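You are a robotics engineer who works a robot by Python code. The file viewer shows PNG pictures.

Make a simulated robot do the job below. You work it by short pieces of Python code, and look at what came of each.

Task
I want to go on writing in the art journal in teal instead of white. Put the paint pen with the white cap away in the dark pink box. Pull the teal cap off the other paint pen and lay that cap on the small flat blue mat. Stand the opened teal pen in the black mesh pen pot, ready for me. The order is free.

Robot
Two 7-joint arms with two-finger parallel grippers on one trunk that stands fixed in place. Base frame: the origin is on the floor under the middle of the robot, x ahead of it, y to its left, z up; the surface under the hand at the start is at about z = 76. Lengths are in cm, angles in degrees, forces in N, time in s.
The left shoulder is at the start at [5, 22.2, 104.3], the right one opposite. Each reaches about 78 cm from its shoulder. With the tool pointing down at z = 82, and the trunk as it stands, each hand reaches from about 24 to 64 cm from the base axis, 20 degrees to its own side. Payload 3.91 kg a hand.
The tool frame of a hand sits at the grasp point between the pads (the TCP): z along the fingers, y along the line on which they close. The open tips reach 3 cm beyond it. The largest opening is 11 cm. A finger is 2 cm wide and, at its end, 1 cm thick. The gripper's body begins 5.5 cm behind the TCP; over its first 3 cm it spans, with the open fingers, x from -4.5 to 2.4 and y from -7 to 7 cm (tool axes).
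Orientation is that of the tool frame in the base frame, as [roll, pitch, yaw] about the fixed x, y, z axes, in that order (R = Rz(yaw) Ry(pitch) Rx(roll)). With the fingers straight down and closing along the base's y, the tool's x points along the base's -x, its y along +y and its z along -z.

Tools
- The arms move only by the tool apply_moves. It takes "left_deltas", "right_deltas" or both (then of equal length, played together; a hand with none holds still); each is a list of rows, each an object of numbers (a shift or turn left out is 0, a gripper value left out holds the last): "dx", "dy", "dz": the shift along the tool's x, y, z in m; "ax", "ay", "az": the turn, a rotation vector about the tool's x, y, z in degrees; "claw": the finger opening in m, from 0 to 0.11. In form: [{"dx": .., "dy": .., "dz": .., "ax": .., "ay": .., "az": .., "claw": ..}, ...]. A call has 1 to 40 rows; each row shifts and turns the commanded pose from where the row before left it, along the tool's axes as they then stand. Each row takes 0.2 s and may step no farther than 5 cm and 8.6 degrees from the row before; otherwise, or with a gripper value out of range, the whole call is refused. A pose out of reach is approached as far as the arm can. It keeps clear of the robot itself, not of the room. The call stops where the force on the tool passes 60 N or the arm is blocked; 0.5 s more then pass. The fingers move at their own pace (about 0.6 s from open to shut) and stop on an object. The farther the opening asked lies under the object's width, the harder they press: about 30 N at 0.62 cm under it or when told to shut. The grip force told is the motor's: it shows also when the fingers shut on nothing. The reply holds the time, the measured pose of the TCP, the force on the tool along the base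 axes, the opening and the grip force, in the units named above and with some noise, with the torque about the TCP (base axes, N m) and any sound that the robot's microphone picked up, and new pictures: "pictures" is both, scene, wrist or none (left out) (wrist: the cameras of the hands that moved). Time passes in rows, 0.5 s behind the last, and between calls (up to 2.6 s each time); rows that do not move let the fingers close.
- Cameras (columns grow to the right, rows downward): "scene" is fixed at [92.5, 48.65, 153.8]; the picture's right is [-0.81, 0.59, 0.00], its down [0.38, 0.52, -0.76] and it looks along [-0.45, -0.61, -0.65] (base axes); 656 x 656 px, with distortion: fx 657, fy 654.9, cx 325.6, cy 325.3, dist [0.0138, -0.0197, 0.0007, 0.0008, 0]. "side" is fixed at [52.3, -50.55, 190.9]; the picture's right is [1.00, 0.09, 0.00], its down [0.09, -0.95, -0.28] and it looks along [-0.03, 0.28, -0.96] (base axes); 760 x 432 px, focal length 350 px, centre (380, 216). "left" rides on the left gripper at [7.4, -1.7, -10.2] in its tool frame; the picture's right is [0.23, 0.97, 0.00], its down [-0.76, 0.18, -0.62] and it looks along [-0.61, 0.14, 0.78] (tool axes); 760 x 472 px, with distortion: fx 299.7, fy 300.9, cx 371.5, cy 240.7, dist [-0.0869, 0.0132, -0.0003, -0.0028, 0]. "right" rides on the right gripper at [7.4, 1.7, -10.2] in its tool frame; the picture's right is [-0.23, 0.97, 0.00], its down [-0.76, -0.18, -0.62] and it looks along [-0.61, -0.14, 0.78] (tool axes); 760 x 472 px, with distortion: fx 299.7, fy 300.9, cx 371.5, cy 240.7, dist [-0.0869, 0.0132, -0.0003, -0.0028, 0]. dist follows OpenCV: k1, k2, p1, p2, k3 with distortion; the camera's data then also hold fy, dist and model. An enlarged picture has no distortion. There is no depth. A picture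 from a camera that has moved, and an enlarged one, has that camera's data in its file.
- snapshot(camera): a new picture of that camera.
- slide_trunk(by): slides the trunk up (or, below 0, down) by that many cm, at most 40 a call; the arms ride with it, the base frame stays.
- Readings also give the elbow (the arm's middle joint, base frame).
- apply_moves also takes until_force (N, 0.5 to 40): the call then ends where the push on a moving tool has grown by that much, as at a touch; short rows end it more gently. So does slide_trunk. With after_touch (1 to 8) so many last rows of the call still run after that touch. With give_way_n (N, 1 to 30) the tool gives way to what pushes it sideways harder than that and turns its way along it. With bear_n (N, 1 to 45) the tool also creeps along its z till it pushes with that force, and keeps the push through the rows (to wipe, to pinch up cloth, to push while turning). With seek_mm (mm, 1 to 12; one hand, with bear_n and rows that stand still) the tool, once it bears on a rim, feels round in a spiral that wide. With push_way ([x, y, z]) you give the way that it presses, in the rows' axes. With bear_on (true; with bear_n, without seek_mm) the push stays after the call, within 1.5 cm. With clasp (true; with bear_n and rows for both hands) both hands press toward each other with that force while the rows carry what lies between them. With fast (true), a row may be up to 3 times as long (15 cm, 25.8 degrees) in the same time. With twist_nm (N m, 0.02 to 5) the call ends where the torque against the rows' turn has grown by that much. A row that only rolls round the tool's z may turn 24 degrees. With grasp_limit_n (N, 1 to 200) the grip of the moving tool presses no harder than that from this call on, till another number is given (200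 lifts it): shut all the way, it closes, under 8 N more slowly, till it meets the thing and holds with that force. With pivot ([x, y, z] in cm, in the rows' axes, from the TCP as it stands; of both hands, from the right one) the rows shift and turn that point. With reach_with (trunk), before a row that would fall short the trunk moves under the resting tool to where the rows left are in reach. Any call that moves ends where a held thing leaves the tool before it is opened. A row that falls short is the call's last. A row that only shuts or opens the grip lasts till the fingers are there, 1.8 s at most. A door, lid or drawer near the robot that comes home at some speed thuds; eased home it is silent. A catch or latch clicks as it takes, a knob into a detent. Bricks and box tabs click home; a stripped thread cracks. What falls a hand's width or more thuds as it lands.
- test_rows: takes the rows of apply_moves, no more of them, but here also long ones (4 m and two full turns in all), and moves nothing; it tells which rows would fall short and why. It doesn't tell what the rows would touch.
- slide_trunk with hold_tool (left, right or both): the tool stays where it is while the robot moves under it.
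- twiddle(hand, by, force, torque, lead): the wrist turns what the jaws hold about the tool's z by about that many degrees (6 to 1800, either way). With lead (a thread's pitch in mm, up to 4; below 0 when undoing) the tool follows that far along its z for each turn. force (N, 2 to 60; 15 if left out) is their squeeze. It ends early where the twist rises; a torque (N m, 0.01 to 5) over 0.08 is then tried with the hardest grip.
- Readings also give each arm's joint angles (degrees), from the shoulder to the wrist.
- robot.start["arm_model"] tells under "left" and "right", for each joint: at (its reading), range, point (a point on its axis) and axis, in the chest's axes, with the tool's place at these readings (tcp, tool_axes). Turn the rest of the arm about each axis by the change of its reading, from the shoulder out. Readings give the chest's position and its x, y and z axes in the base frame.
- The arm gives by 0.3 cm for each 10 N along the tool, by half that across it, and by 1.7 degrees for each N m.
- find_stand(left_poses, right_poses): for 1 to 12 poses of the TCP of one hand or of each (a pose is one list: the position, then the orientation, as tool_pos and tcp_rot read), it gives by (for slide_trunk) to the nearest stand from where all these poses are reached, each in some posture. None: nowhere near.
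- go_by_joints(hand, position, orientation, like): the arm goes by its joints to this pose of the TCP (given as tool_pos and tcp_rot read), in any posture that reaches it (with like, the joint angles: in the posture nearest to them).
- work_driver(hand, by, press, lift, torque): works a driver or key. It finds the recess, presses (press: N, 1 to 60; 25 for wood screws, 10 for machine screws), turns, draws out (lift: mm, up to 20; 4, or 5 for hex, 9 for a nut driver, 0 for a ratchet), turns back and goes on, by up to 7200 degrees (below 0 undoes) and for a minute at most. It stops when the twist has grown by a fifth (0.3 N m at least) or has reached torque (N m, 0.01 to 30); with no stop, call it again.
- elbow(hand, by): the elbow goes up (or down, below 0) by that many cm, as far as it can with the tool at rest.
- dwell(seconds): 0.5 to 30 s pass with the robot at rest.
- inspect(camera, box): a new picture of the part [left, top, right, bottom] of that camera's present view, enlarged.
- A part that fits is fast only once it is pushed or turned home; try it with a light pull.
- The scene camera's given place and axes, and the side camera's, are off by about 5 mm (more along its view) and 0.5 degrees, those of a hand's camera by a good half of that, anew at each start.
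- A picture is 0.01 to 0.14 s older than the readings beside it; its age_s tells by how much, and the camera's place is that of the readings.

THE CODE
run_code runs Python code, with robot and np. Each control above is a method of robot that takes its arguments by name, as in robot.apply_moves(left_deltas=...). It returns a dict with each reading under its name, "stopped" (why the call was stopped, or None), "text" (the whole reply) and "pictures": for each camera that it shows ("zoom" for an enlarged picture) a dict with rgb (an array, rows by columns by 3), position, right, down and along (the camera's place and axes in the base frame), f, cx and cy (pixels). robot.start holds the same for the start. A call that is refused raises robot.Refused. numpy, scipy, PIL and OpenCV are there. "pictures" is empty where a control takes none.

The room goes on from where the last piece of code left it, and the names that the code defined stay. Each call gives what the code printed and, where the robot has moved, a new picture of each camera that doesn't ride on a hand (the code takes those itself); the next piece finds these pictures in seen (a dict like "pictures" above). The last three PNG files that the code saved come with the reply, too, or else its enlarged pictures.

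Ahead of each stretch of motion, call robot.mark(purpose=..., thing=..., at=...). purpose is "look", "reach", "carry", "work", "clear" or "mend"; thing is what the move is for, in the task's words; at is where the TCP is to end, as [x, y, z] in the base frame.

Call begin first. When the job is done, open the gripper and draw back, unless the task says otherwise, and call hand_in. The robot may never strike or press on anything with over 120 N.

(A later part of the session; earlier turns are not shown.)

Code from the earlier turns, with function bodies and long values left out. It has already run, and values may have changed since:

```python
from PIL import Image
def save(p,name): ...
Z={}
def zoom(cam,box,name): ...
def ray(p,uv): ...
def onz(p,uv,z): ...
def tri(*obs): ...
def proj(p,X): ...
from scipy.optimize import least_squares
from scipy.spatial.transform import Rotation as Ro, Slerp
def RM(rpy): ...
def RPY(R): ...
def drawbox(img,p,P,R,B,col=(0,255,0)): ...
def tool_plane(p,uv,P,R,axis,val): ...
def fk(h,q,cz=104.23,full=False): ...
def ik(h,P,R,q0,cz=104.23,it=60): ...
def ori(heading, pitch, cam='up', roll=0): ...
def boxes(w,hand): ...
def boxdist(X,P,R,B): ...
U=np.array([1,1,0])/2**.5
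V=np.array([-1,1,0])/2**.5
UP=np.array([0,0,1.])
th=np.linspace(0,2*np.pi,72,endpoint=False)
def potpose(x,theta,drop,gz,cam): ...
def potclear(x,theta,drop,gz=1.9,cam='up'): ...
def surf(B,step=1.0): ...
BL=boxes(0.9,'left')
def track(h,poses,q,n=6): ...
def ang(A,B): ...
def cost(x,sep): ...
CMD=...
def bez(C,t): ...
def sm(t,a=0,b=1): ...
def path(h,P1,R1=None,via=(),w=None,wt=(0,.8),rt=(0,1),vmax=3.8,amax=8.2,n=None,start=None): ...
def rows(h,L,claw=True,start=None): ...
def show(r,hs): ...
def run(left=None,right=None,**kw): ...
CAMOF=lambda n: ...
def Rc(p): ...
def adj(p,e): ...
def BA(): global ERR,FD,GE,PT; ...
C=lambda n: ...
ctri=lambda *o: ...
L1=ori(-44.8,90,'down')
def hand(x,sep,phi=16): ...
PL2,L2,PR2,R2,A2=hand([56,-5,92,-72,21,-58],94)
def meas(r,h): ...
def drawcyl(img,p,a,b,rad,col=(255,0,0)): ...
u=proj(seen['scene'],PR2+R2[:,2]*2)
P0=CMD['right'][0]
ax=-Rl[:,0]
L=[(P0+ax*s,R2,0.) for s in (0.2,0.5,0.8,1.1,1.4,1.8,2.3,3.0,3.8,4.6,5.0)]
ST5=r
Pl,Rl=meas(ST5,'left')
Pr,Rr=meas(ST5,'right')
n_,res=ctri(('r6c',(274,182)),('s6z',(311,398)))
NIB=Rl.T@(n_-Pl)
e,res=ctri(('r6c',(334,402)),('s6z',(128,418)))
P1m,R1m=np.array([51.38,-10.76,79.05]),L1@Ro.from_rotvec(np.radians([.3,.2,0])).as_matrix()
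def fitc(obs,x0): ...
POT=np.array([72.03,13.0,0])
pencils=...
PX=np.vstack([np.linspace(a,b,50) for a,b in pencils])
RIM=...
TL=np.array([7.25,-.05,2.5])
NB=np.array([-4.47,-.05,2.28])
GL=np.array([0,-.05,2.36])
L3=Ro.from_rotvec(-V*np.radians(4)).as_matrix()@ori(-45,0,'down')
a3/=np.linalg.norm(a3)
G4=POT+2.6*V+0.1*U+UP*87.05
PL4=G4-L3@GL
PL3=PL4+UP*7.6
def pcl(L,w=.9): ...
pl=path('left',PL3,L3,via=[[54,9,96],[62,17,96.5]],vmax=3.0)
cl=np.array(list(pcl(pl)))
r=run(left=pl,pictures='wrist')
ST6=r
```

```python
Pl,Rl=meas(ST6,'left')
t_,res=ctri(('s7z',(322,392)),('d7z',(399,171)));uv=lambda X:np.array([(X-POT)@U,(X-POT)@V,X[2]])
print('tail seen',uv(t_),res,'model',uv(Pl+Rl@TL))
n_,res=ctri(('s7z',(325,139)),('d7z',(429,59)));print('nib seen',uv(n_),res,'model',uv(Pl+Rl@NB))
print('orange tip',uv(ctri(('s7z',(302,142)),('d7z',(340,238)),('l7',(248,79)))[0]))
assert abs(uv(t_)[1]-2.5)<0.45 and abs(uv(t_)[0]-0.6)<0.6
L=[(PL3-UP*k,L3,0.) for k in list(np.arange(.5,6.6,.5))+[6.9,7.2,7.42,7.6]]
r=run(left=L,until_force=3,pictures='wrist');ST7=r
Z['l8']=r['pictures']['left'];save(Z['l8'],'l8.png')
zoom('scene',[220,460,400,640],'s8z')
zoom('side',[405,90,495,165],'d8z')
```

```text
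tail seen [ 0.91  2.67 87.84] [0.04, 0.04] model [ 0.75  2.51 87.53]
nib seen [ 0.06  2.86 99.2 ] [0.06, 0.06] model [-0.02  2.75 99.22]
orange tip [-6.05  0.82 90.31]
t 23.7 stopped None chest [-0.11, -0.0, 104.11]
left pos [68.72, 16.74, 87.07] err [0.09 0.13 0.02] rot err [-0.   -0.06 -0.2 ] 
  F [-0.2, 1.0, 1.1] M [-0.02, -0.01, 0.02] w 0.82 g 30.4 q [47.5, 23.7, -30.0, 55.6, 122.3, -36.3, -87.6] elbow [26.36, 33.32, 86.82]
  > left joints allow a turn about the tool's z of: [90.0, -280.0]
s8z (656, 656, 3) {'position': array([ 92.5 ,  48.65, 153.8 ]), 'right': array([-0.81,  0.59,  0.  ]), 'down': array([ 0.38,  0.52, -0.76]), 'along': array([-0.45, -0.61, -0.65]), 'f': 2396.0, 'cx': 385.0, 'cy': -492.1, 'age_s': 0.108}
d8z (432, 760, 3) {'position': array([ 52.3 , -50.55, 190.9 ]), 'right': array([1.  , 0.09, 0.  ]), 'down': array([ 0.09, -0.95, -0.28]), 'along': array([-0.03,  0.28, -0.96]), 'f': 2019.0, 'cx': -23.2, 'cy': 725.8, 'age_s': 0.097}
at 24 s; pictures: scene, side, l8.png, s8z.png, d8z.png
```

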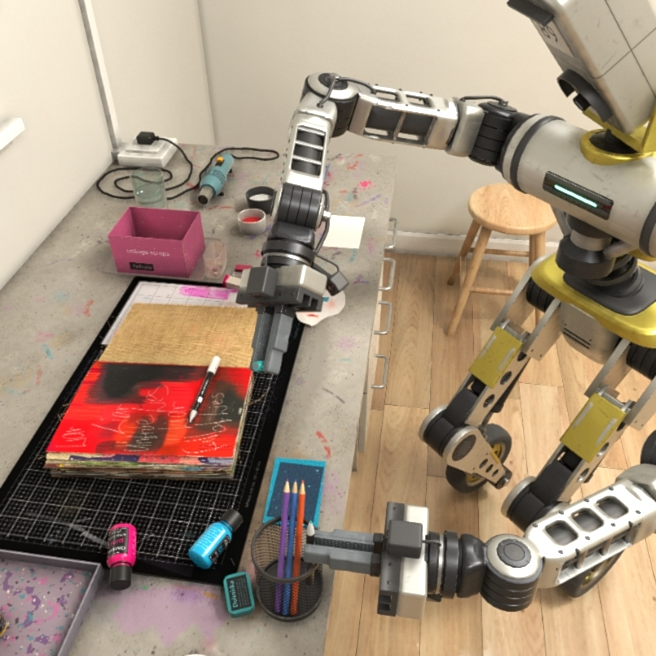

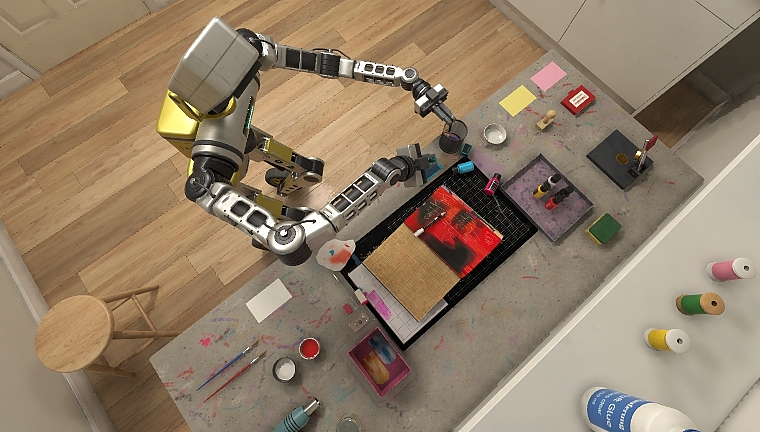

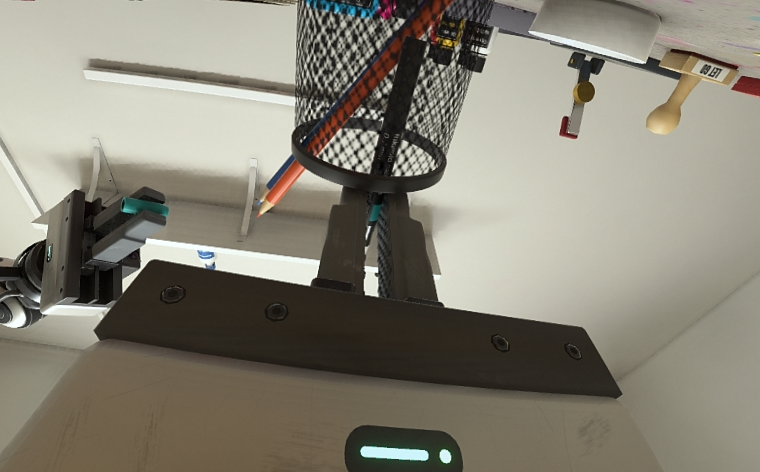

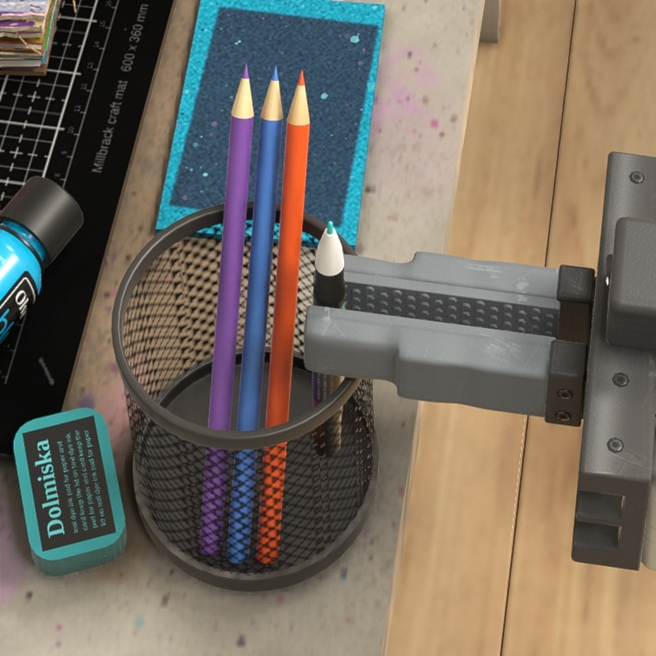

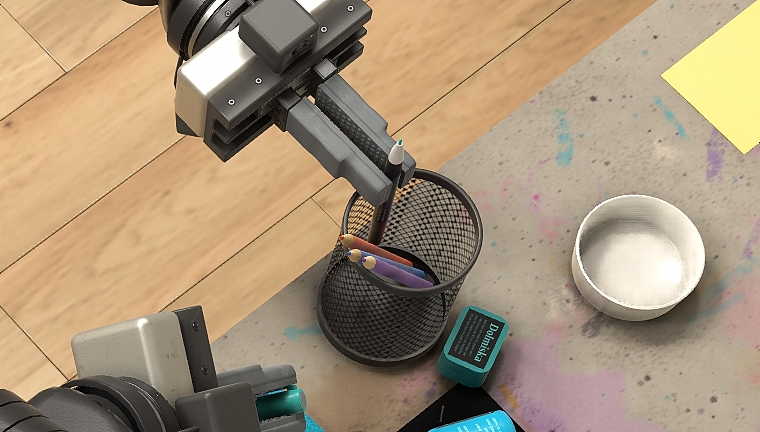

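```python
P0=CMD['left'][0]
PLend=P0+V*11-U*5+UP*11
robot.mark(purpose='clear',thing='opened teal pen in the pen pot',at=[float(x) for x in PLend])
r=run(left=[(P0,L3,1.3),(P0,L3,1.3)],pictures='wrist')
Z['l9']=r['pictures']['left'];save(Z['l9'],'l9.png')
zoom('scene',[220,460,400,640],'s9z')
zoom('side',[405,90,495,165],'d9z')
```

```text
t 24.5 stopped None chest [-0.12, -0.0, 104.11]
left pos [68.72, 16.73, 87.08] err [0.09 0.12 0.03] rot err [-0.1  -0.06 -0.2 ] 
  F [-0.5, -0.1, -0.3] M [0.0, 0.0, -0.01] w 1.32 g 0.0 q [47.5, 23.7, -30.0, 55.6, 122.3, -36.3, -87.6] elbow [26.36, 33.32, 86.82]
  > left joints allow a turn about the tool's z of: [90.0, -280.0]
s9z (656, 656, 3) {'position': array([ 92.5 ,  48.65, 153.8 ]), 'right': array([-0.81,  0.59,  0.  ]), 'down': array([ 0.38,  0.52, -0.76]), 'along': array([-0.45, -0.61, -0.65]), 'f': 2396.0, 'cx': 385.0, 'cy': -492.1, 'age_s': 0.11}
d9z (432, 760, 3) {'position': array([ 52.3 , -50.55, 190.9 ]), 'right': array([1.  , 0.09, 0.  ]), 'down': array([ 0.09, -0.95, -0.28]), 'along': array([-0.03,  0.28, -0.96]), 'f': 2019.0, 'cx': -23.2, 'cy': 725.8, 'age_s': 0.099}
at 25 s; pictures: scene, side, l9.png, s9z.png, d9z.png
```

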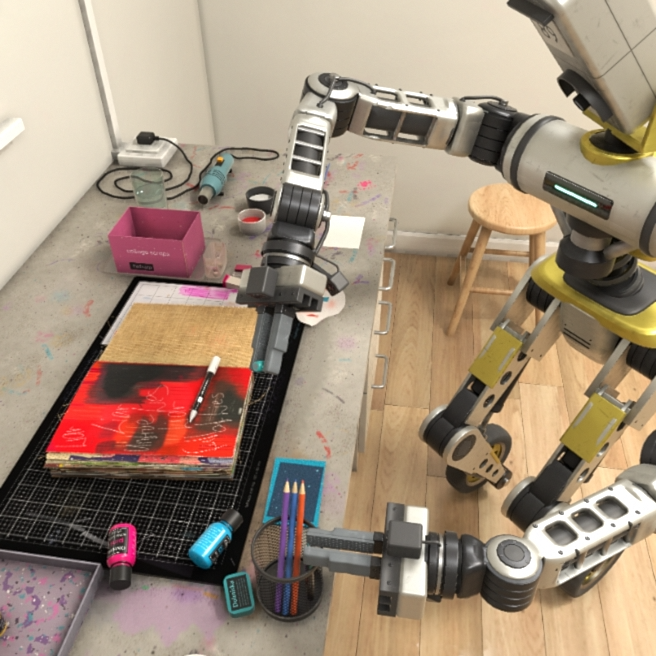

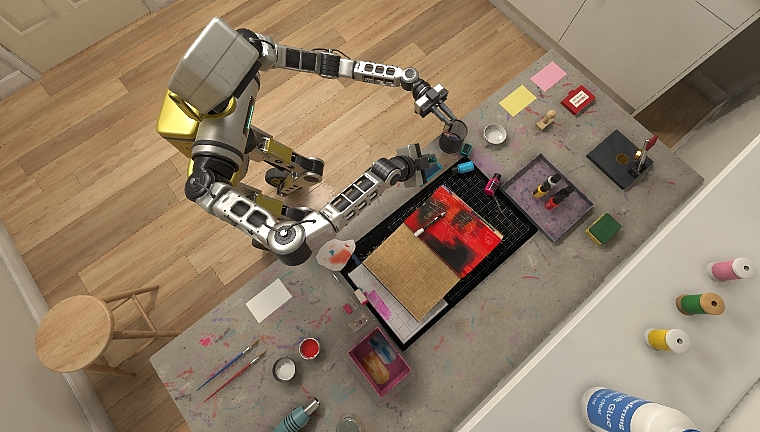

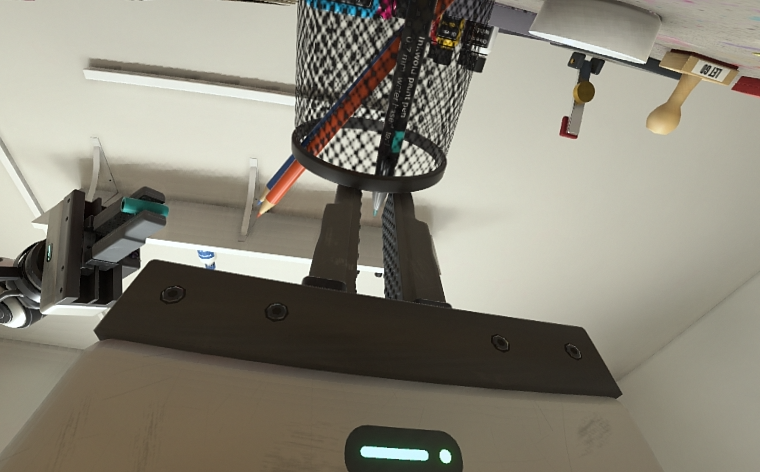

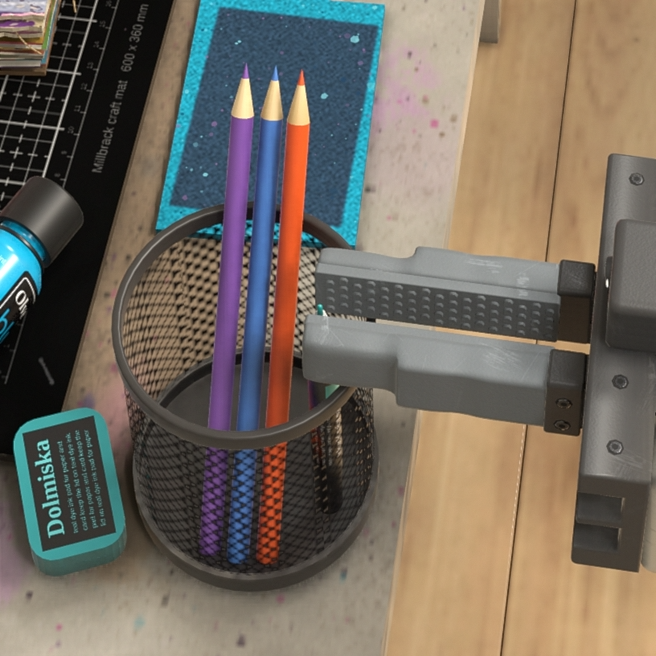

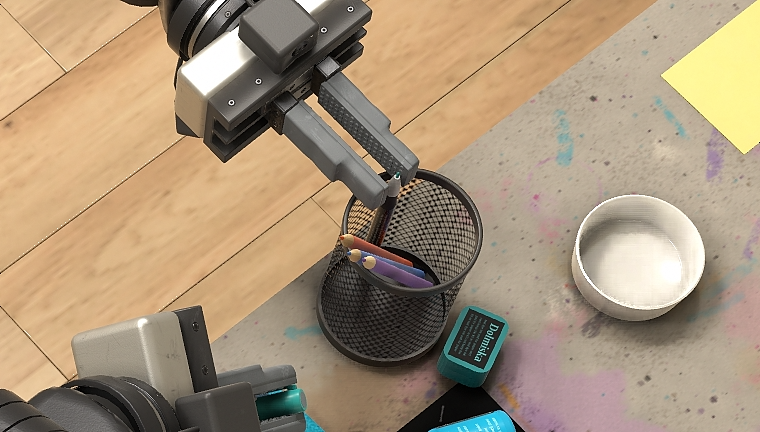

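```python
zoom('left',[85,170,210,248],'l9c')
r=run(left=path('left',PLend,L3,via=[P0+V*4+UP*4],w=9,wt=(.45,1),n=9))
zoom('scene',[220,460,400,640],'s10z')
zoom('side',[405,90,495,165],'d10z')
```

```text
l9c (473, 760, 3) {'position': array([60.51, 23.11, 79.74]), 'right': array([ 0.7 ,  0.7 , -0.16]), 'down': array([-0.35,  0.53,  0.77]), 'along': array([ 0.63, -0.48,  0.62]), 'f': 1583.1, 'cx': 1630.7, 'cy': 416.1, 'age_s': 0.042}
t 26.6 stopped None chest [-0.11, 0.06, 104.34]
left pos [57.25, 21.22, 97.91] err [-0.07  0.36 -0.14] rot err [0.  0.1 0.2] 
  F [-0.7, 0.7, -0.3] M [-0.01, -0.01, -0.04] w 9.01 g 0.0 q [42.3, 56.0, -37.5, 98.6, 120.5, -21.2, -55.9] elbow [18.24, 46.44, 92.38]
  > left joints allow a turn about the tool's z of: [120.0, -260.0]
s10z (656, 656, 3) {'position': array([ 92.5 ,  48.65, 153.8 ]), 'right': array([-0.81,  0.59,  0.  ]), 'down': array([ 0.38,  0.52, -0.76]), 'along': array([-0.45, -0.61, -0.65]), 'f': 2396.0, 'cx': 385.0, 'cy': -492.1, 'age_s': 0.082}
d10z (432, 760, 3) {'position': array([ 52.3 , -50.55, 190.9 ]), 'right': array([1.  , 0.09, 0.  ]), 'down': array([ 0.09, -0.95, -0.28]), 'along': array([-0.03,  0.28, -0.96]), 'f': 2019.0, 'cx': -23.2, 'cy': 725.8, 'age_s': 0.07}
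at 27 s; pictures: scene, side, l9c.png, s10z.png, d10z.png
```

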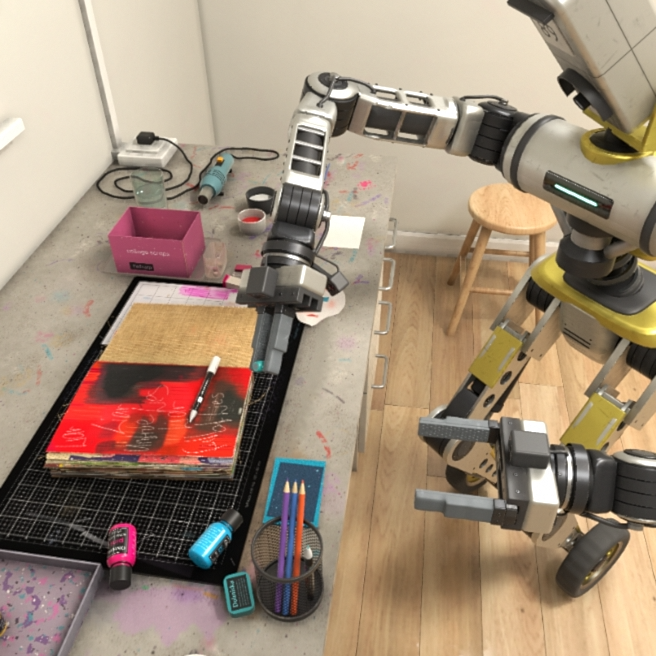

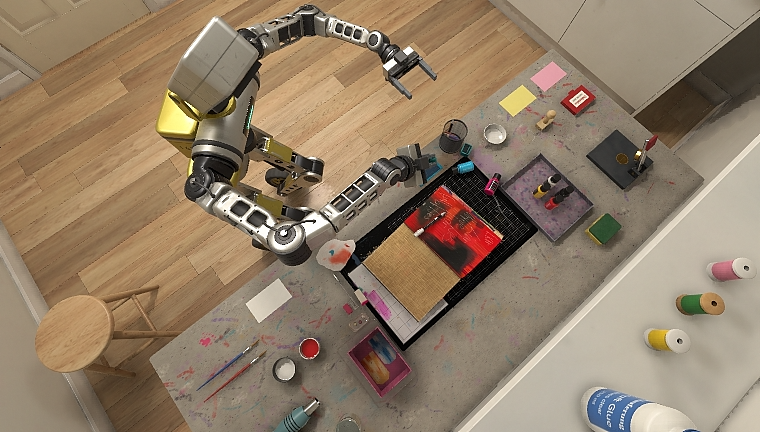

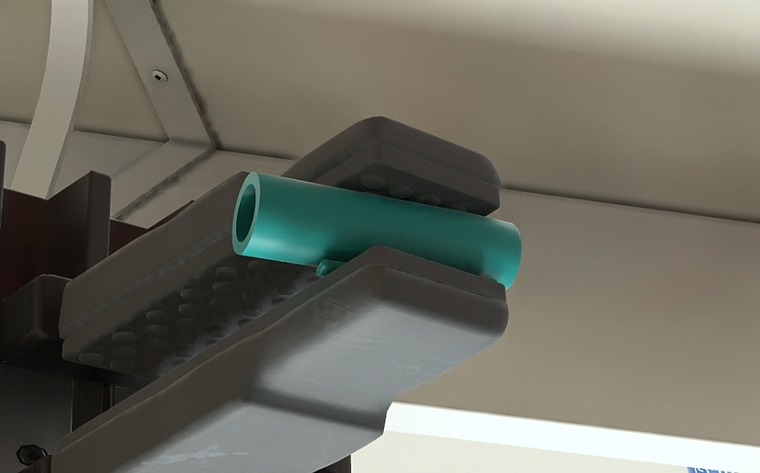

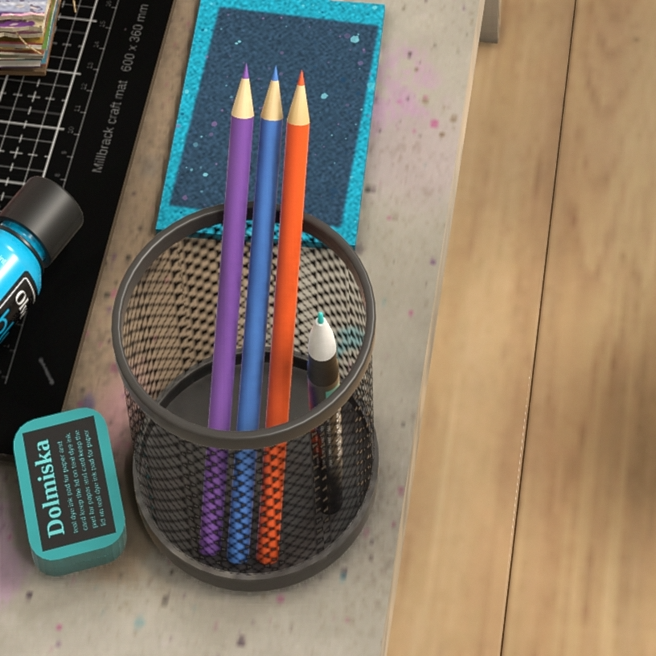

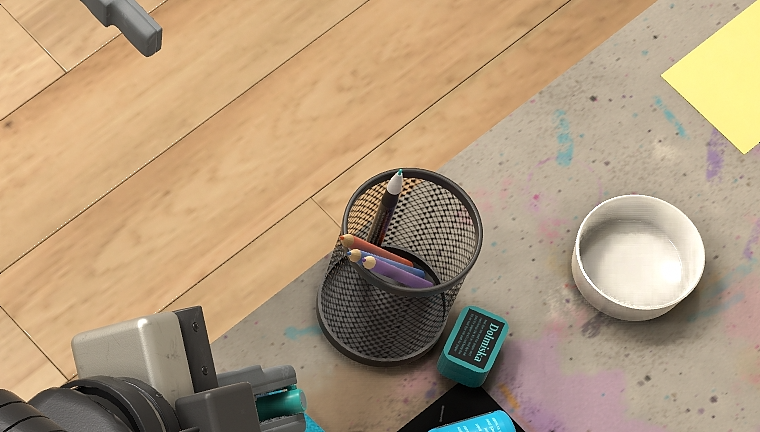

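```python
Pr,Rr=meas(ST5,'right')
m,res=ctri(('r6c',(296,283)),('l9c',(246,213)));print('mouth',Rr.T@(m-Pr),res)
e,res=ctri(('r6c',(334,402)),('l9c',(514,258)));print('end',Rr.T@(e-Pr),res)
R3=ori(20,73,'down');CM=np.array([.22,-.16,2.0])
PR3=np.array([63.1,1.0,0])-R3@CM;PR3[2]=76.55-(R3@[.96,0,2.82])[2]
print(PR3,PR3+R3@CM)
PR3p=PR3+UP*1.6
pr=path('right',PR3p,R3,via=[PR3+UP*11],rt=(0,.85),vmax=3)
for P,R,_ in pr:
    B=boxes(1.4,'right');X=surf(B)@R.T+P
    print(P,'pencils',round(boxdist(PX,P,R,B),1),'left',round(boxdist(X,CMD['left'][0],L3,boxes(9,'left')),1),'low body',(surf(B[4:])@R.T+P)[:,2].min().round(1))
t=robot.test_rows(right_deltas=rows('right',pr+[(PR3,R3,0.)]))['text'];print(t)
assert 'every row' in t
robot.mark(purpose='carry',thing='teal cap onto the small flat blue mat',at=[float(x) for x in PR3])
r=run(right=pr,pictures='wrist');ST8=r
Z['r8']=r['pictures']['right'];save(Z['r8'],'r8.png')
zoom('right',[230,90,530,280],'r8c')
zoom('scene',[240,420,360,540],'s11z')
```

```text
mouth [ 1.84 -0.13  1.46] [0.05, 0.05]
end [-1.52 -0.18  2.47] [0.08, 0.08]
[62.69  1.02 79.53] [63.1   1.   77.55]
[62.21 -4.77 96.86] pencils 12.4 left 17.3 low body 96.0
[62.33 -3.36 95.07] pencils 10.3 left 15.5 low body 95.4
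[62.46 -1.78 92.55] pencils 8.4 left 13.5 low body 94.1
[62.56 -0.55 89.91] pencils 7.7 left 12.0 low body 92.5
[62.64  0.32 87.12] pencils 7.9 left 11.0 low body 90.8
[62.68  0.85 84.19] pencils 6.2 left 10.2 low body 88.6
[62.69  1.01 81.91] pencils 5.9 left 10.5 low body 86.5
[62.69  1.02 81.13] pencils 6.1 left 10.8 low body 85.7
every row is in reach
t 28.7 stopped None chest [-0.1, 0.06, 104.34]
right pos [62.63, 1.06, 80.95] err [-0.06  0.04 -0.18] rot err [-0.03 -0.1  -0.1 ] 
  F [-0.3, -1.1, 0.7] M [-0.04, 0.02, -0.02] w 1.35 g 29.6 q [91.2, -5.2, -110.7, 36.9, -78.9, 62.6, -157.8] elbow [34.48, -17.59, 104.46]
  > right joints allow a turn about the tool's z of: [330.0, -10.0]
r8c (473, 760, 3) {'position': array([52.71, -0.7 , 88.67]), 'right': array([-0.13,  0.99,  0.07]), 'down': array([0.57, 0.02, 0.82]), 'along': array([ 0.81,  0.14, -0.57]), 'f': 714.6, 'cx': 355.4, 'cy': 376.2, 'age_s': 0.048}
s11z (656, 656, 3) {'position': array([ 92.5 ,  48.65, 153.8 ]), 'right': array([-0.81,  0.59,  0.  ]), 'down': array([ 0.38,  0.52, -0.76]), 'along': array([-0.45, -0.61, -0.65]), 'f': 3588.4, 'cx': 467.6, 'cy': -518.4, 'age_s': 0.07}
at 29 s; pictures: scene, side, r8.png, r8c.png, s11z.png
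```

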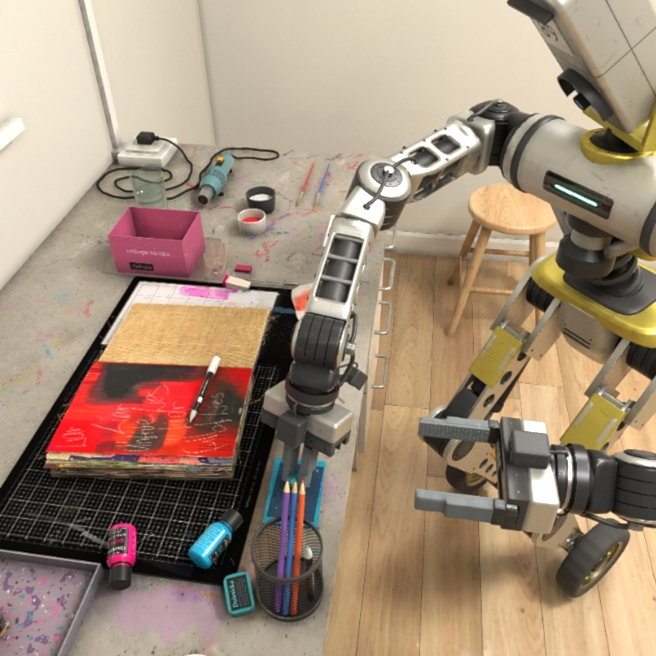

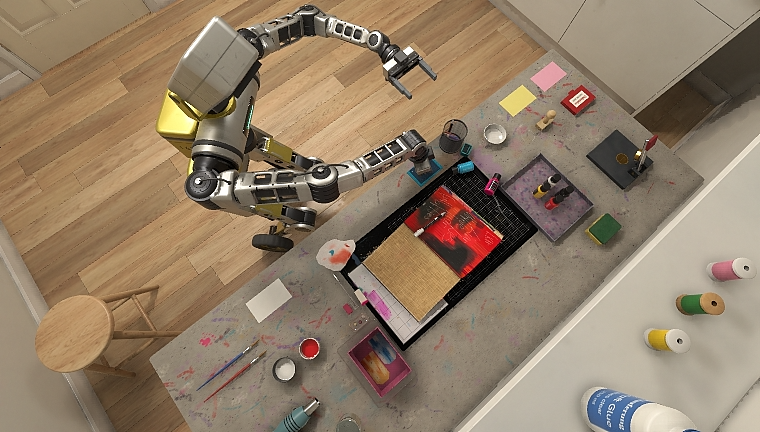

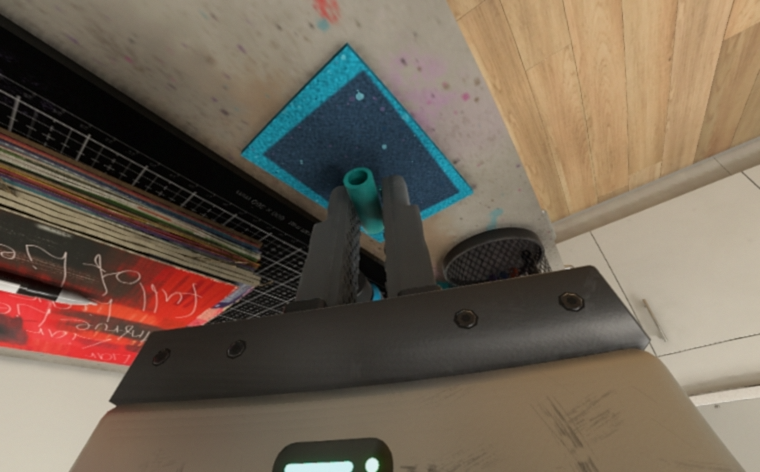

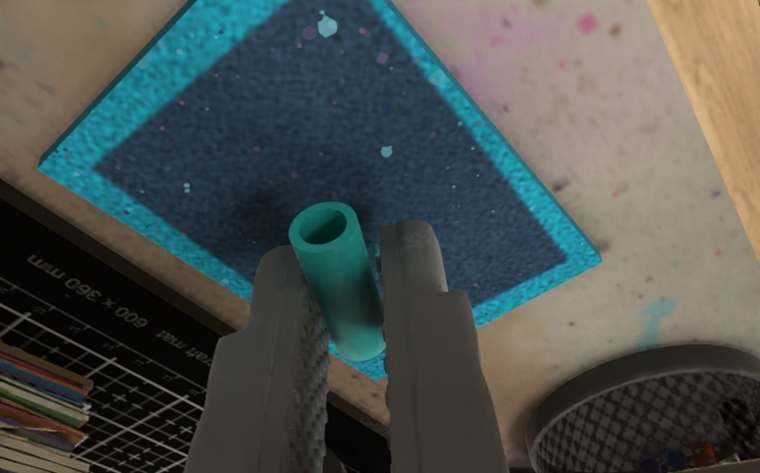

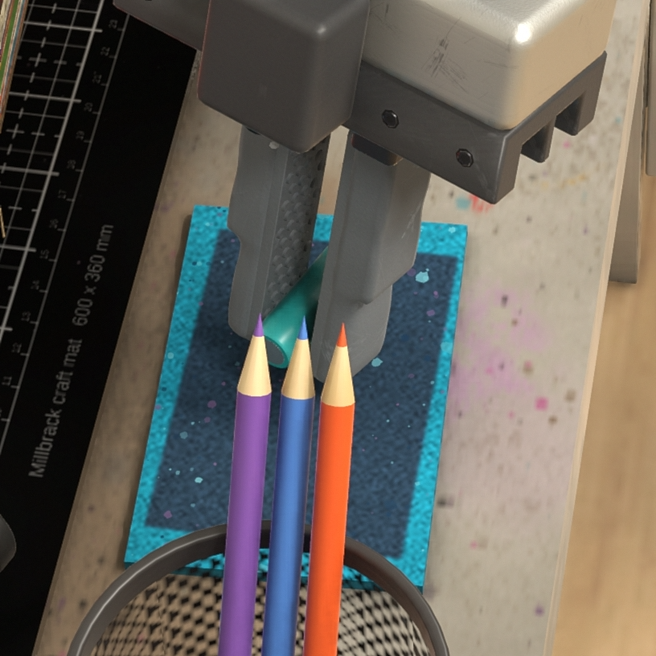

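```python
print(ctri(('r8c',(327,26)),('s_pot',(416,91)),('l1m',(278,151))),ctri(('r8c',(386,151)),('s_pot',(386,146)),('l1m',(364,206))))
P0=CMD['right'][0]
r=run(right=[(P0-UP*k,R3,0.) for k in (.45,.85,1.1,1.28,1.4)],until_force=3)
assert not r['stopped']
P0=CMD['right'][0]
robot.mark(purpose='clear',thing='teal cap on the blue mat',at=[float(x) for x in P0+UP*7])
r=run(right=[(P0,R3,1.9),(P0,R3,2.4),(P0,R3,2.9)]);ST9=r
zoom('right',[230,90,530,280],'r9c')
zoom('scene',[240,420,360,540],'s12z')
```

```text
(array([59.18,  0.56, 76.5 ]), [0.16, 0.08, 0.08]) (array([61.67,  2.03, 76.51]), [0.17, 0.08, 0.1])
t 29.8 stopped None chest [-0.1, 0.06, 104.34]
right pos [62.58, 0.91, 79.8] err [-0.11 -0.11  0.07] rot err [-0.03 -0.   -0.1 ] 
  F [0.7, -0.8, 0.5] M [-0.02, -0.01, 0.03] w 1.35 g 30.5 q [89.9, -5.3, -111.1, 36.6, -79.4, 61.5, -157.8] elbow [34.65, -17.35, 103.51]
  > right joints allow a turn about the tool's z of: [330.0, -10.0]
t 31.2 stopped None chest [-0.1, 0.06, 104.34]
right pos [62.64, 1.02, 79.75] err [-0.05 -0.    0.02] rot err [-0.  -0.1 -0. ] 
  F [0.0, -0.1, 0.0] M [-0.01, 0.04, -0.05] w 2.88 g 0.0 q [89.8, -5.6, -111.0, 35.9, -79.3, 61.6, -158.1] elbow [34.32, -17.65, 103.31]
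  > right joints allow a turn about the tool's z of: [330.0, -10.0]
r9c (473, 760, 3) {'position': array([52.65, -0.75, 87.4 ]), 'right': array([-0.13,  0.99,  0.07]), 'down': array([0.57, 0.02, 0.82]), 'along': array([ 0.81,  0.14, -0.57]), 'f': 714.6, 'cx': 355.4, 'cy': 376.2, 'age_s': 0.037}
s12z (656, 656, 3) {'position': array([ 92.5 ,  48.65, 153.8 ]), 'right': array([-0.81,  0.59,  0.  ]), 'down': array([ 0.38,  0.52, -0.76]), 'along': array([-0.45, -0.61, -0.65]), 'f': 3588.4, 'cx': 467.6, 'cy': -518.4, 'age_s': 0.092}
at 31 s; pictures: scene, side, r9c.png, s12z.png
```

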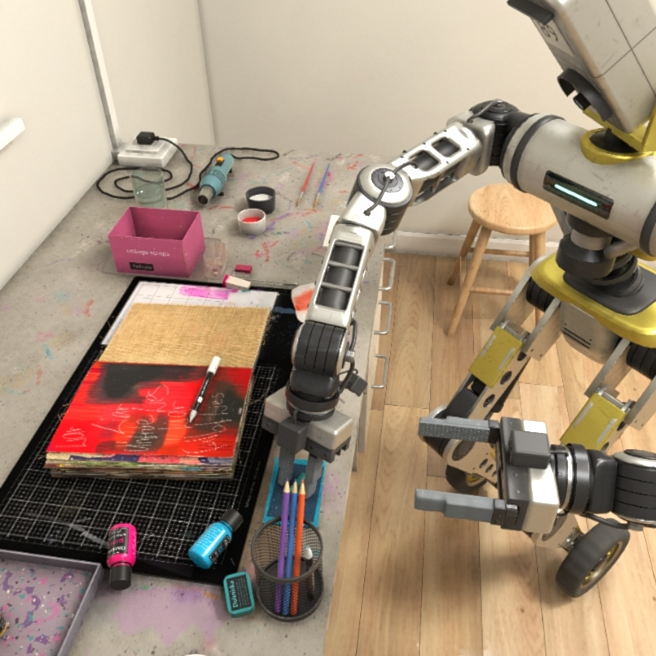

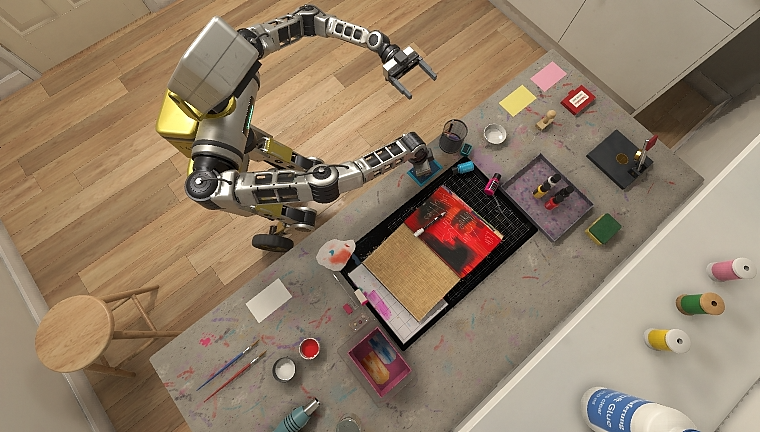

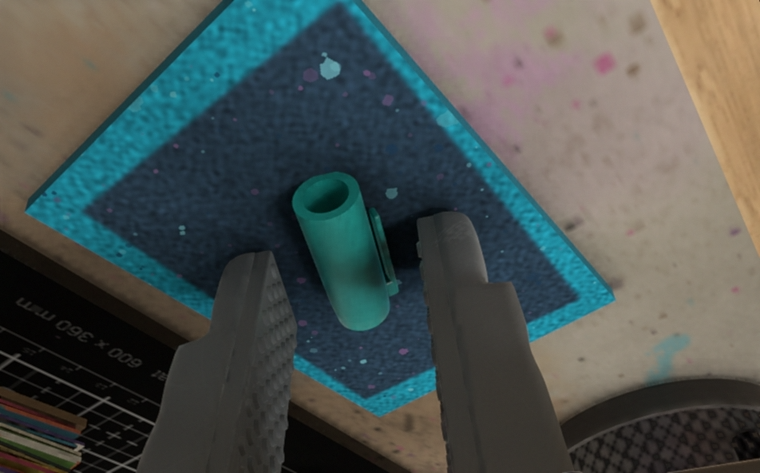

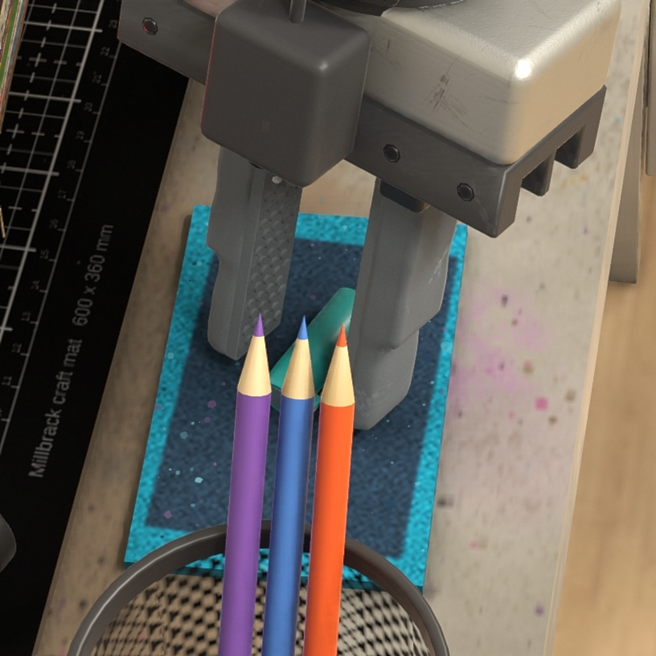

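```python
print('wend',ctri(('s_white',(398,137)),('d_pens',(429,357)),('r_white',(210,153))))
print('page',ctri(('s_white',(487,509)),('r_white',(584,178))),ctri(('s_white',(436,372)),('r_white',(410,208))))
WT=PT['wtip'];WM=PT['wmouth'];AW=(WT-WM)/np.linalg.norm(WT-WM);GW=WM+AW*2.3;print(GW,np.degrees(np.arctan2(AW[1],AW[0])))
R4=ori(43.9,75,'up');PR4=GW-R4[:,2]*2.45
print('corner z',(PR4+R4@[-.96,0,2.82])[2])
PR4p=PR4+UP*3.2
P0=CMD['right'][0]
pr=path('right',PR4p,R4,via=[P0+[-1,0,14],PR4p+[-1,1,8]],w=3.6,wt=(.4,.55),rt=(.12,.97),amax=8.4)
print(len(pr))
for P,R,_ in pr:
    B=boxes(3,'right');X=surf(B)@R.T+P
    print(P,'pencils',round(boxdist(PX,P,R,B),1),'left',round(boxdist(X,CMD['left'][0],L3,boxes(9,'left')),1),'low',X[:,2].min().round(1),'wrist',np.linalg.norm(P-19*R[:,2]-[5,-22.2,104.3]).round(1))
BC=np.array([PT[k] for k in ('b1','b2','b3','b4')]);BOX=BC.mean(0);print(BOX)
BX=np.vstack([np.linspace(BC[i],BC[(i+1)%4],40)-UP*k for i in range(4) for k in range(0,9)])
def bpose(hd,pitch,z):
    R=ori(hd,pitch,'up');c=R4.T@(WT-AW*6.65-PR4);return np.r_[BOX[:2],z]-R@c,R
for hd in (-15,-22,-30,-45):
    P,R=bpose(hd,75,78.6);pen=(np.linspace(WT,WT-AW*13.3,20)-PR4)@R4@R.T+P
    print(hd,'hand',boxdist(BX,P,R,boxes(2.4,'right')).round(2),'pen',(np.linalg.norm(pen[:,None,:2]-BX[:,:2],axis=2).min(1)[[0,-1]]),'wrist',np.linalg.norm(P-19*R[:,2]-[5,-22.2,104.3]).round(1))
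PR5,R5=bpose(-18,75,78.6)
p2=path('right',PR5+UP*10,R5,via=[PR4+UP*10,PR5+UP*15],start=(PR4,R4,0))
print(robot.test_rows(right_deltas=rows('right',pr+[(PR4,R4,3.6)]+p2[1::2]+[(PR5,R5,0)]))['text'])
```

```text
wend (array([ 61.25, -23.74,  81.35]), [0.05, 0.16, 0.14])
page (array([ 65.66, -12.34,  79.96]), [0.34, 0.34]) (array([ 64.78, -17.36,  80.37]), [0.88, 0.88])
[ 65.44 -19.76  81.12] 43.89662373718832
corner z 80.51389803285683
30
[62.68  1.02 79.85] pencils 6.4 left 11.5 low 76.9 wrist 57.0
[62.66  1.01 80.22] pencils 6.3 left 11.3 low 77.2 wrist 56.9
[62.62  0.98 80.82] pencils 6.2 left 11.0 low 77.8 wrist 56.8
[62.57  0.89 81.63] pencils 6.1 left 10.7 low 78.7 wrist 56.7
[62.52  0.71 82.63] pencils 6.1 left 10.5 low 79.6 wrist 56.5
[62.48  0.38 83.77] pencils 6.5 left 10.5 low 80.8 wrist 56.3
[62.45 -0.14 85.01] pencils 6.4 left 10.8 low 82.0 wrist 56.1
[62.45 -0.88 86.29] pencils 6.8 left 11.3 low 83.2 wrist 56.0
[62.47 -1.78 87.45] pencils 7.5 left 11.9 low 84.3 wrist 55.8
[62.52 -2.81 88.46] pencils 8.6 left 12.8 low 85.2 wrist 55.7
[62.6  -3.96 89.34] pencils 9.9 left 14.0 low 86.1 wrist 55.6
[62.7  -5.19 90.07] pencils 11.3 left 13.9 low 86.7 wrist 55.6
[62.81 -6.49 90.67] pencils 12.3 left 14.0 low 87.3 wrist 55.5
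[62.94 -7.84 91.13] pencils 13.4 left 14.5 low 87.8 wrist 55.5
[63.09 -9.21 91.46] pencils 14.7 left 15.4 low 88.1 wrist 55.5
[ 63.25 -10.6   91.66] pencils 16.2 left 16.7 low 88.3 wrist 55.6
[ 63.42 -11.96  91.73] pencils 17.3 left 18.3 low 88.4 wrist 55.6
[ 63.59 -13.29  91.67] pencils 17.7 left 20.1 low 88.4 wrist 55.7
[ 63.77 -14.57  91.49] pencils 18.3 left 21.6 low 88.2 wrist 55.8
[ 63.95 -15.76  91.19] pencils 19.2 left 23.1 low 87.9 wrist 55.9
[ 64.13 -16.86  90.77] pencils 20.2 left 24.8 low 87.5 wrist 56.0
[ 64.31 -17.84  90.23] pencils 20.9 left 26.6 low 87.0 wrist 56.1
[ 64.48 -18.67  89.59] pencils 21.7 left 28.4 low 86.4 wrist 56.2
[ 64.63 -19.27  88.94] pencils 22.6 left 30.0 low 85.8 wrist 56.3
[ 64.74 -19.68  88.31] pencils 23.3 left 30.7 low 85.2 wrist 56.3
[ 64.83 -19.93  87.76] pencils 23.9 left 30.9 low 84.7 wrist 56.4
[ 64.9  -20.08  87.31] pencils 24.3 left 31.0 low 84.3 wrist 56.4
[ 64.95 -20.16  86.97] pencils 24.5 left 31.1 low 84.0 wrist 56.4
[ 64.98 -20.19  86.76] pencils 24.4 left 31.1 low 83.8 wrist 56.5
[ 64.98 -20.2   86.69] pencils 24.4 left 31.2 low 83.7 wrist 56.5
[ 53.64 -61.74  84.84]
-15 hand 0.75 pen [1.69 1.67] wrist 57.1
-22 hand 0.73 pen [1.33 1.32] wrist 56.8
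-30 hand 0.72 pen [1.03 1.02] wrist 56.6
-45 hand 0.7 pen [0.81 0.81] wrist 56.5
Traceback (most recent call last):
  File "code30", line 22, in <module>
    print(robot.test_rows(right_deltas=rows('right',pr+[(PR4,R4,3.6)]+p2[1::2]+[(PR5,R5,0)]))['text'])
          ~~~~~~~~~~~~~~~^^^^^^^^^^^^^^^^^^^^^^^^^^^^^^^^^^^^^^^^^^^^^^^^^^^^^^^^^^^^^^^^^^^^
Refused: the rows must be a list of 1 to 40 entries
at 31 s; pictures: none, as the robot has not moved
```

```python
pr=path('right',PR4p,R4,via=[P0+[-.5,0,12],PR4p+[-.5,2,4]],w=3.6,wt=(.4,.45),rt=(.1,1),amax=8.45)
print(len(pr),[(round(P[1],1),round((surf(boxes(3,'right'))@R.T+P)[:,2].min(),1)) for P,R,_ in pr[::3]])
print(min(boxdist(PX,P,R,boxes(3,'right')) for P,R,_ in pr))
t=robot.test_rows(right_deltas=rows('right',pr[1::2]+[(PR4,R4,3.6)]+p2[1::2]+[(PR5,R5,0)]))['text'];print(t)
assert 'every row' in t
robot.mark(purpose='reach',thing='paint pen with the white cap',at=[float(x) for x in PR4])
r=run(right=pr,pictures='wrist');ST10=r
Z['r10']=r['pictures']['right'];save(Z['r10'],'r10.png')
zoom('right',[200,40,540,260],'r10c')
zoom('scene',[140,330,260,450],'s13z')
```

```text
28 [(np.float64(1.0), np.float64(76.9)), (np.float64(0.9), np.float64(78.6)), (np.float64(-0.4), np.float64(81.6)), (np.float64(-3.4), np.float64(84.1)), (np.float64(-7.4), np.float64(85.6)), (np.float64(-11.7), np.float64(86.1)), (np.float64(-15.7), np.float64(85.7)), (np.float64(-18.8), np.float64(84.8)), (np.float64(-20.0), np.float64(84.0)), (np.float64(-20.2), np.float64(83.7))]
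6.064227971894105
every row is in reach
t 37.3 stopped None chest [-0.1, 0.07, 104.3]
right pos [64.89, -20.21, 86.56] err [-0.09 -0.01 -0.13] rot err [-0.13 -0.1   0.1 ] 
  F [0.2, -0.3, -0.1] M [0.03, 0.0, -0.03] w 3.53 g 0.1 q [99.2, 19.5, -115.6, 40.6, -60.2, 69.1, -28.0] elbow [33.56, -30.32, 108.06]
  > right joints allow a turn about the tool's z of: [200.0, -140.0]
r10c (473, 760, 3) {'position': array([ 69.42, -18.37,  98.35]), 'right': array([ 0.52, -0.85, -0.06]), 'down': array([-0.77, -0.49,  0.41]), 'along': array([-0.37, -0.17, -0.91]), 'f': 603.8, 'cx': 380.1, 'cy': 432.4, 'age_s': 0.034}
s13z (656, 656, 3) {'position': array([ 92.5 ,  48.65, 153.8 ]), 'right': array([-0.81,  0.59,  0.  ]), 'down': array([ 0.38,  0.52, -0.76]), 'along': array([-0.45, -0.61, -0.65]), 'f': 3581.1, 'cx': 1012.3, 'cy': -25.3, 'age_s': 0.089}
at 37 s; pictures: scene, side, r10.png, r10c.png, s13z.png
```

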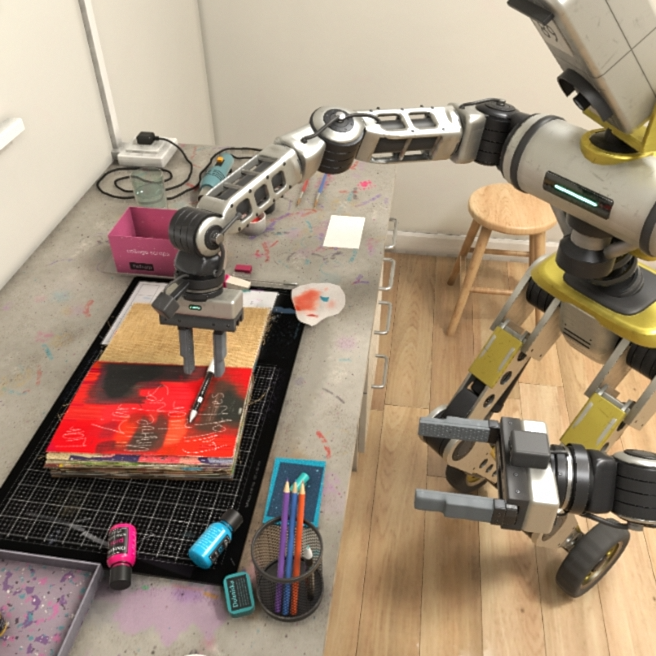

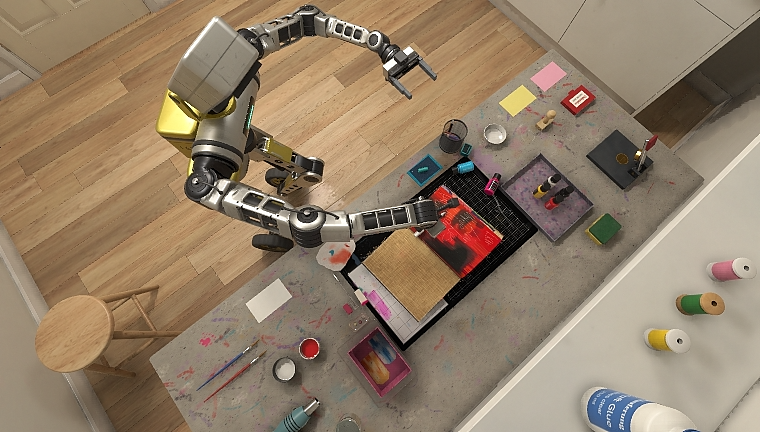

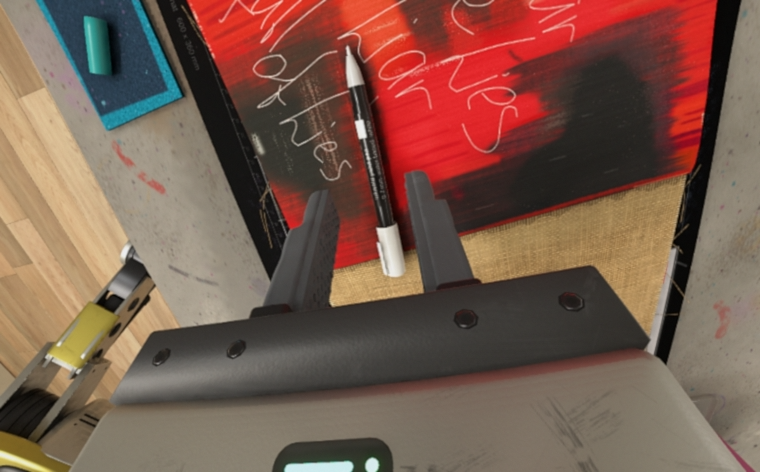

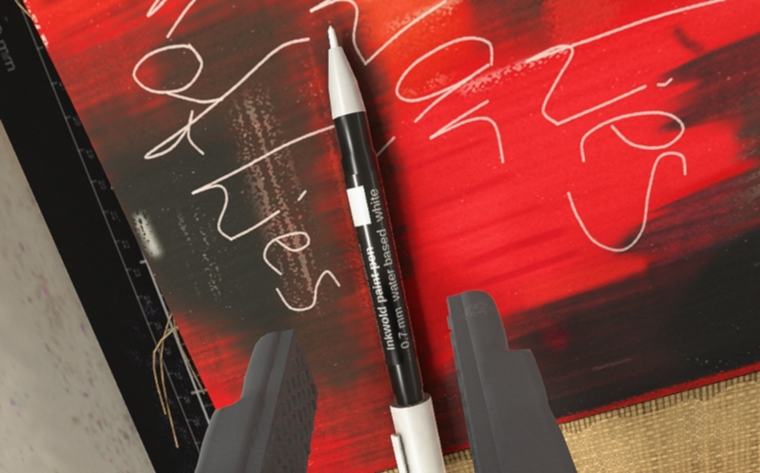

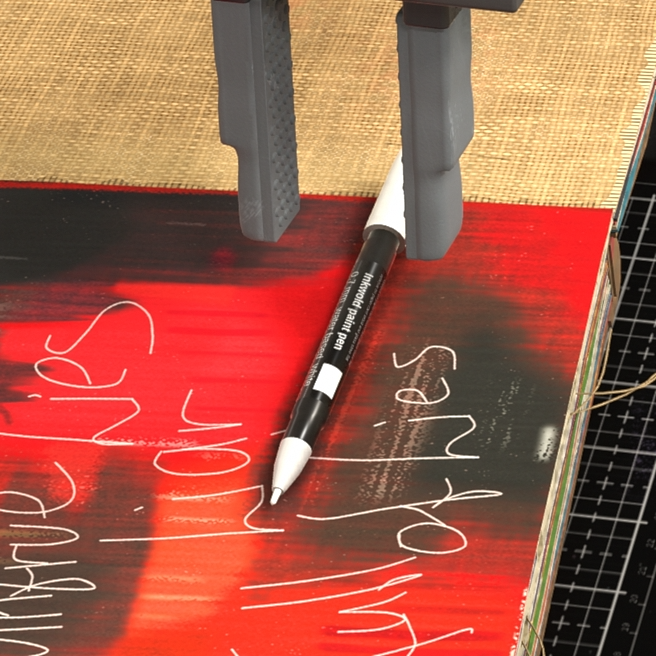

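```python
pg=[ctri(('r10c',a),('s13z',b)) for a,b in (((339,287),(393,353)),((277,289),(453,367)),((502,162),(188,391)),((146,157),(500,493)))];print(pg)
tp=ctri(('r10c',(331,27)),('s13z',(273,503)));mo=ctri(('r10c',(411,401)),('s13z',(384,240)));print(tp,mo)
g=mo[0]+(tp[0]-mo[0])/np.linalg.norm(tp[0]-mo[0])*2.3
pz=np.mean([p[0][2] for p in pg[:3]]);print('grip point',g,'page',pz)
assert np.linalg.norm(g-GW)<.5 and 0.4<g[2]-pz<1.0
PR4=g-R4[:,2]*2.45;PR4[2]=pz+0.06-(R4@[-.96,0,2.82])[2];print(PR4,R4.T@(g-PR4))
P0=CMD['right'][0];dz=P0[2]-PR4[2]
L=[]
for i,k in enumerate(list(np.linspace(dz,.85,6)[1:])+[.5,.28,.12,0]):
    P=P0+(PR4-P0)*min(1,(i+1)/4);P[2]=PR4[2]+k;L.append((P,R4,3.6))
r=run(right=L,until_force=3)
if not r['stopped']:
    r=run(right=[(PR4,R4,0.)]*3)
ST11=r
zoom('right',[200,10,540,260],'r11c')
zoom('scene',[140,330,260,450],'s14z')
```

```text
[(array([ 65.41, -18.13,  80.22]), [0.02, 0.02]), (array([ 64.38, -16.56,  80.33]), [0.03, 0.03]), (array([ 70.69, -20.24,  80.21]), [0.03, 0.03]), (array([ 65.66, -11.75,  80.34]), [0.04, 0.04])]
(array([ 70.9 , -14.76,  80.71]), [0.1, 0.1]) (array([ 63.63, -21.82,  80.67]), [0.02, 0.02])
grip point [ 65.28 -20.22  80.68] page 80.25333333333333
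Traceback (most recent call last):
  File "code32", line 5, in <module>
    assert np.linalg.norm(g-GW)<.5 and 0.4<g[2]-pz<1.0
           ^^^^^^^^^^^^^^^^^^^^^^^^^^^^^^^^^^^^^^^^^^^
AssertionError
at 37 s; pictures: none, as the robot has not moved
```

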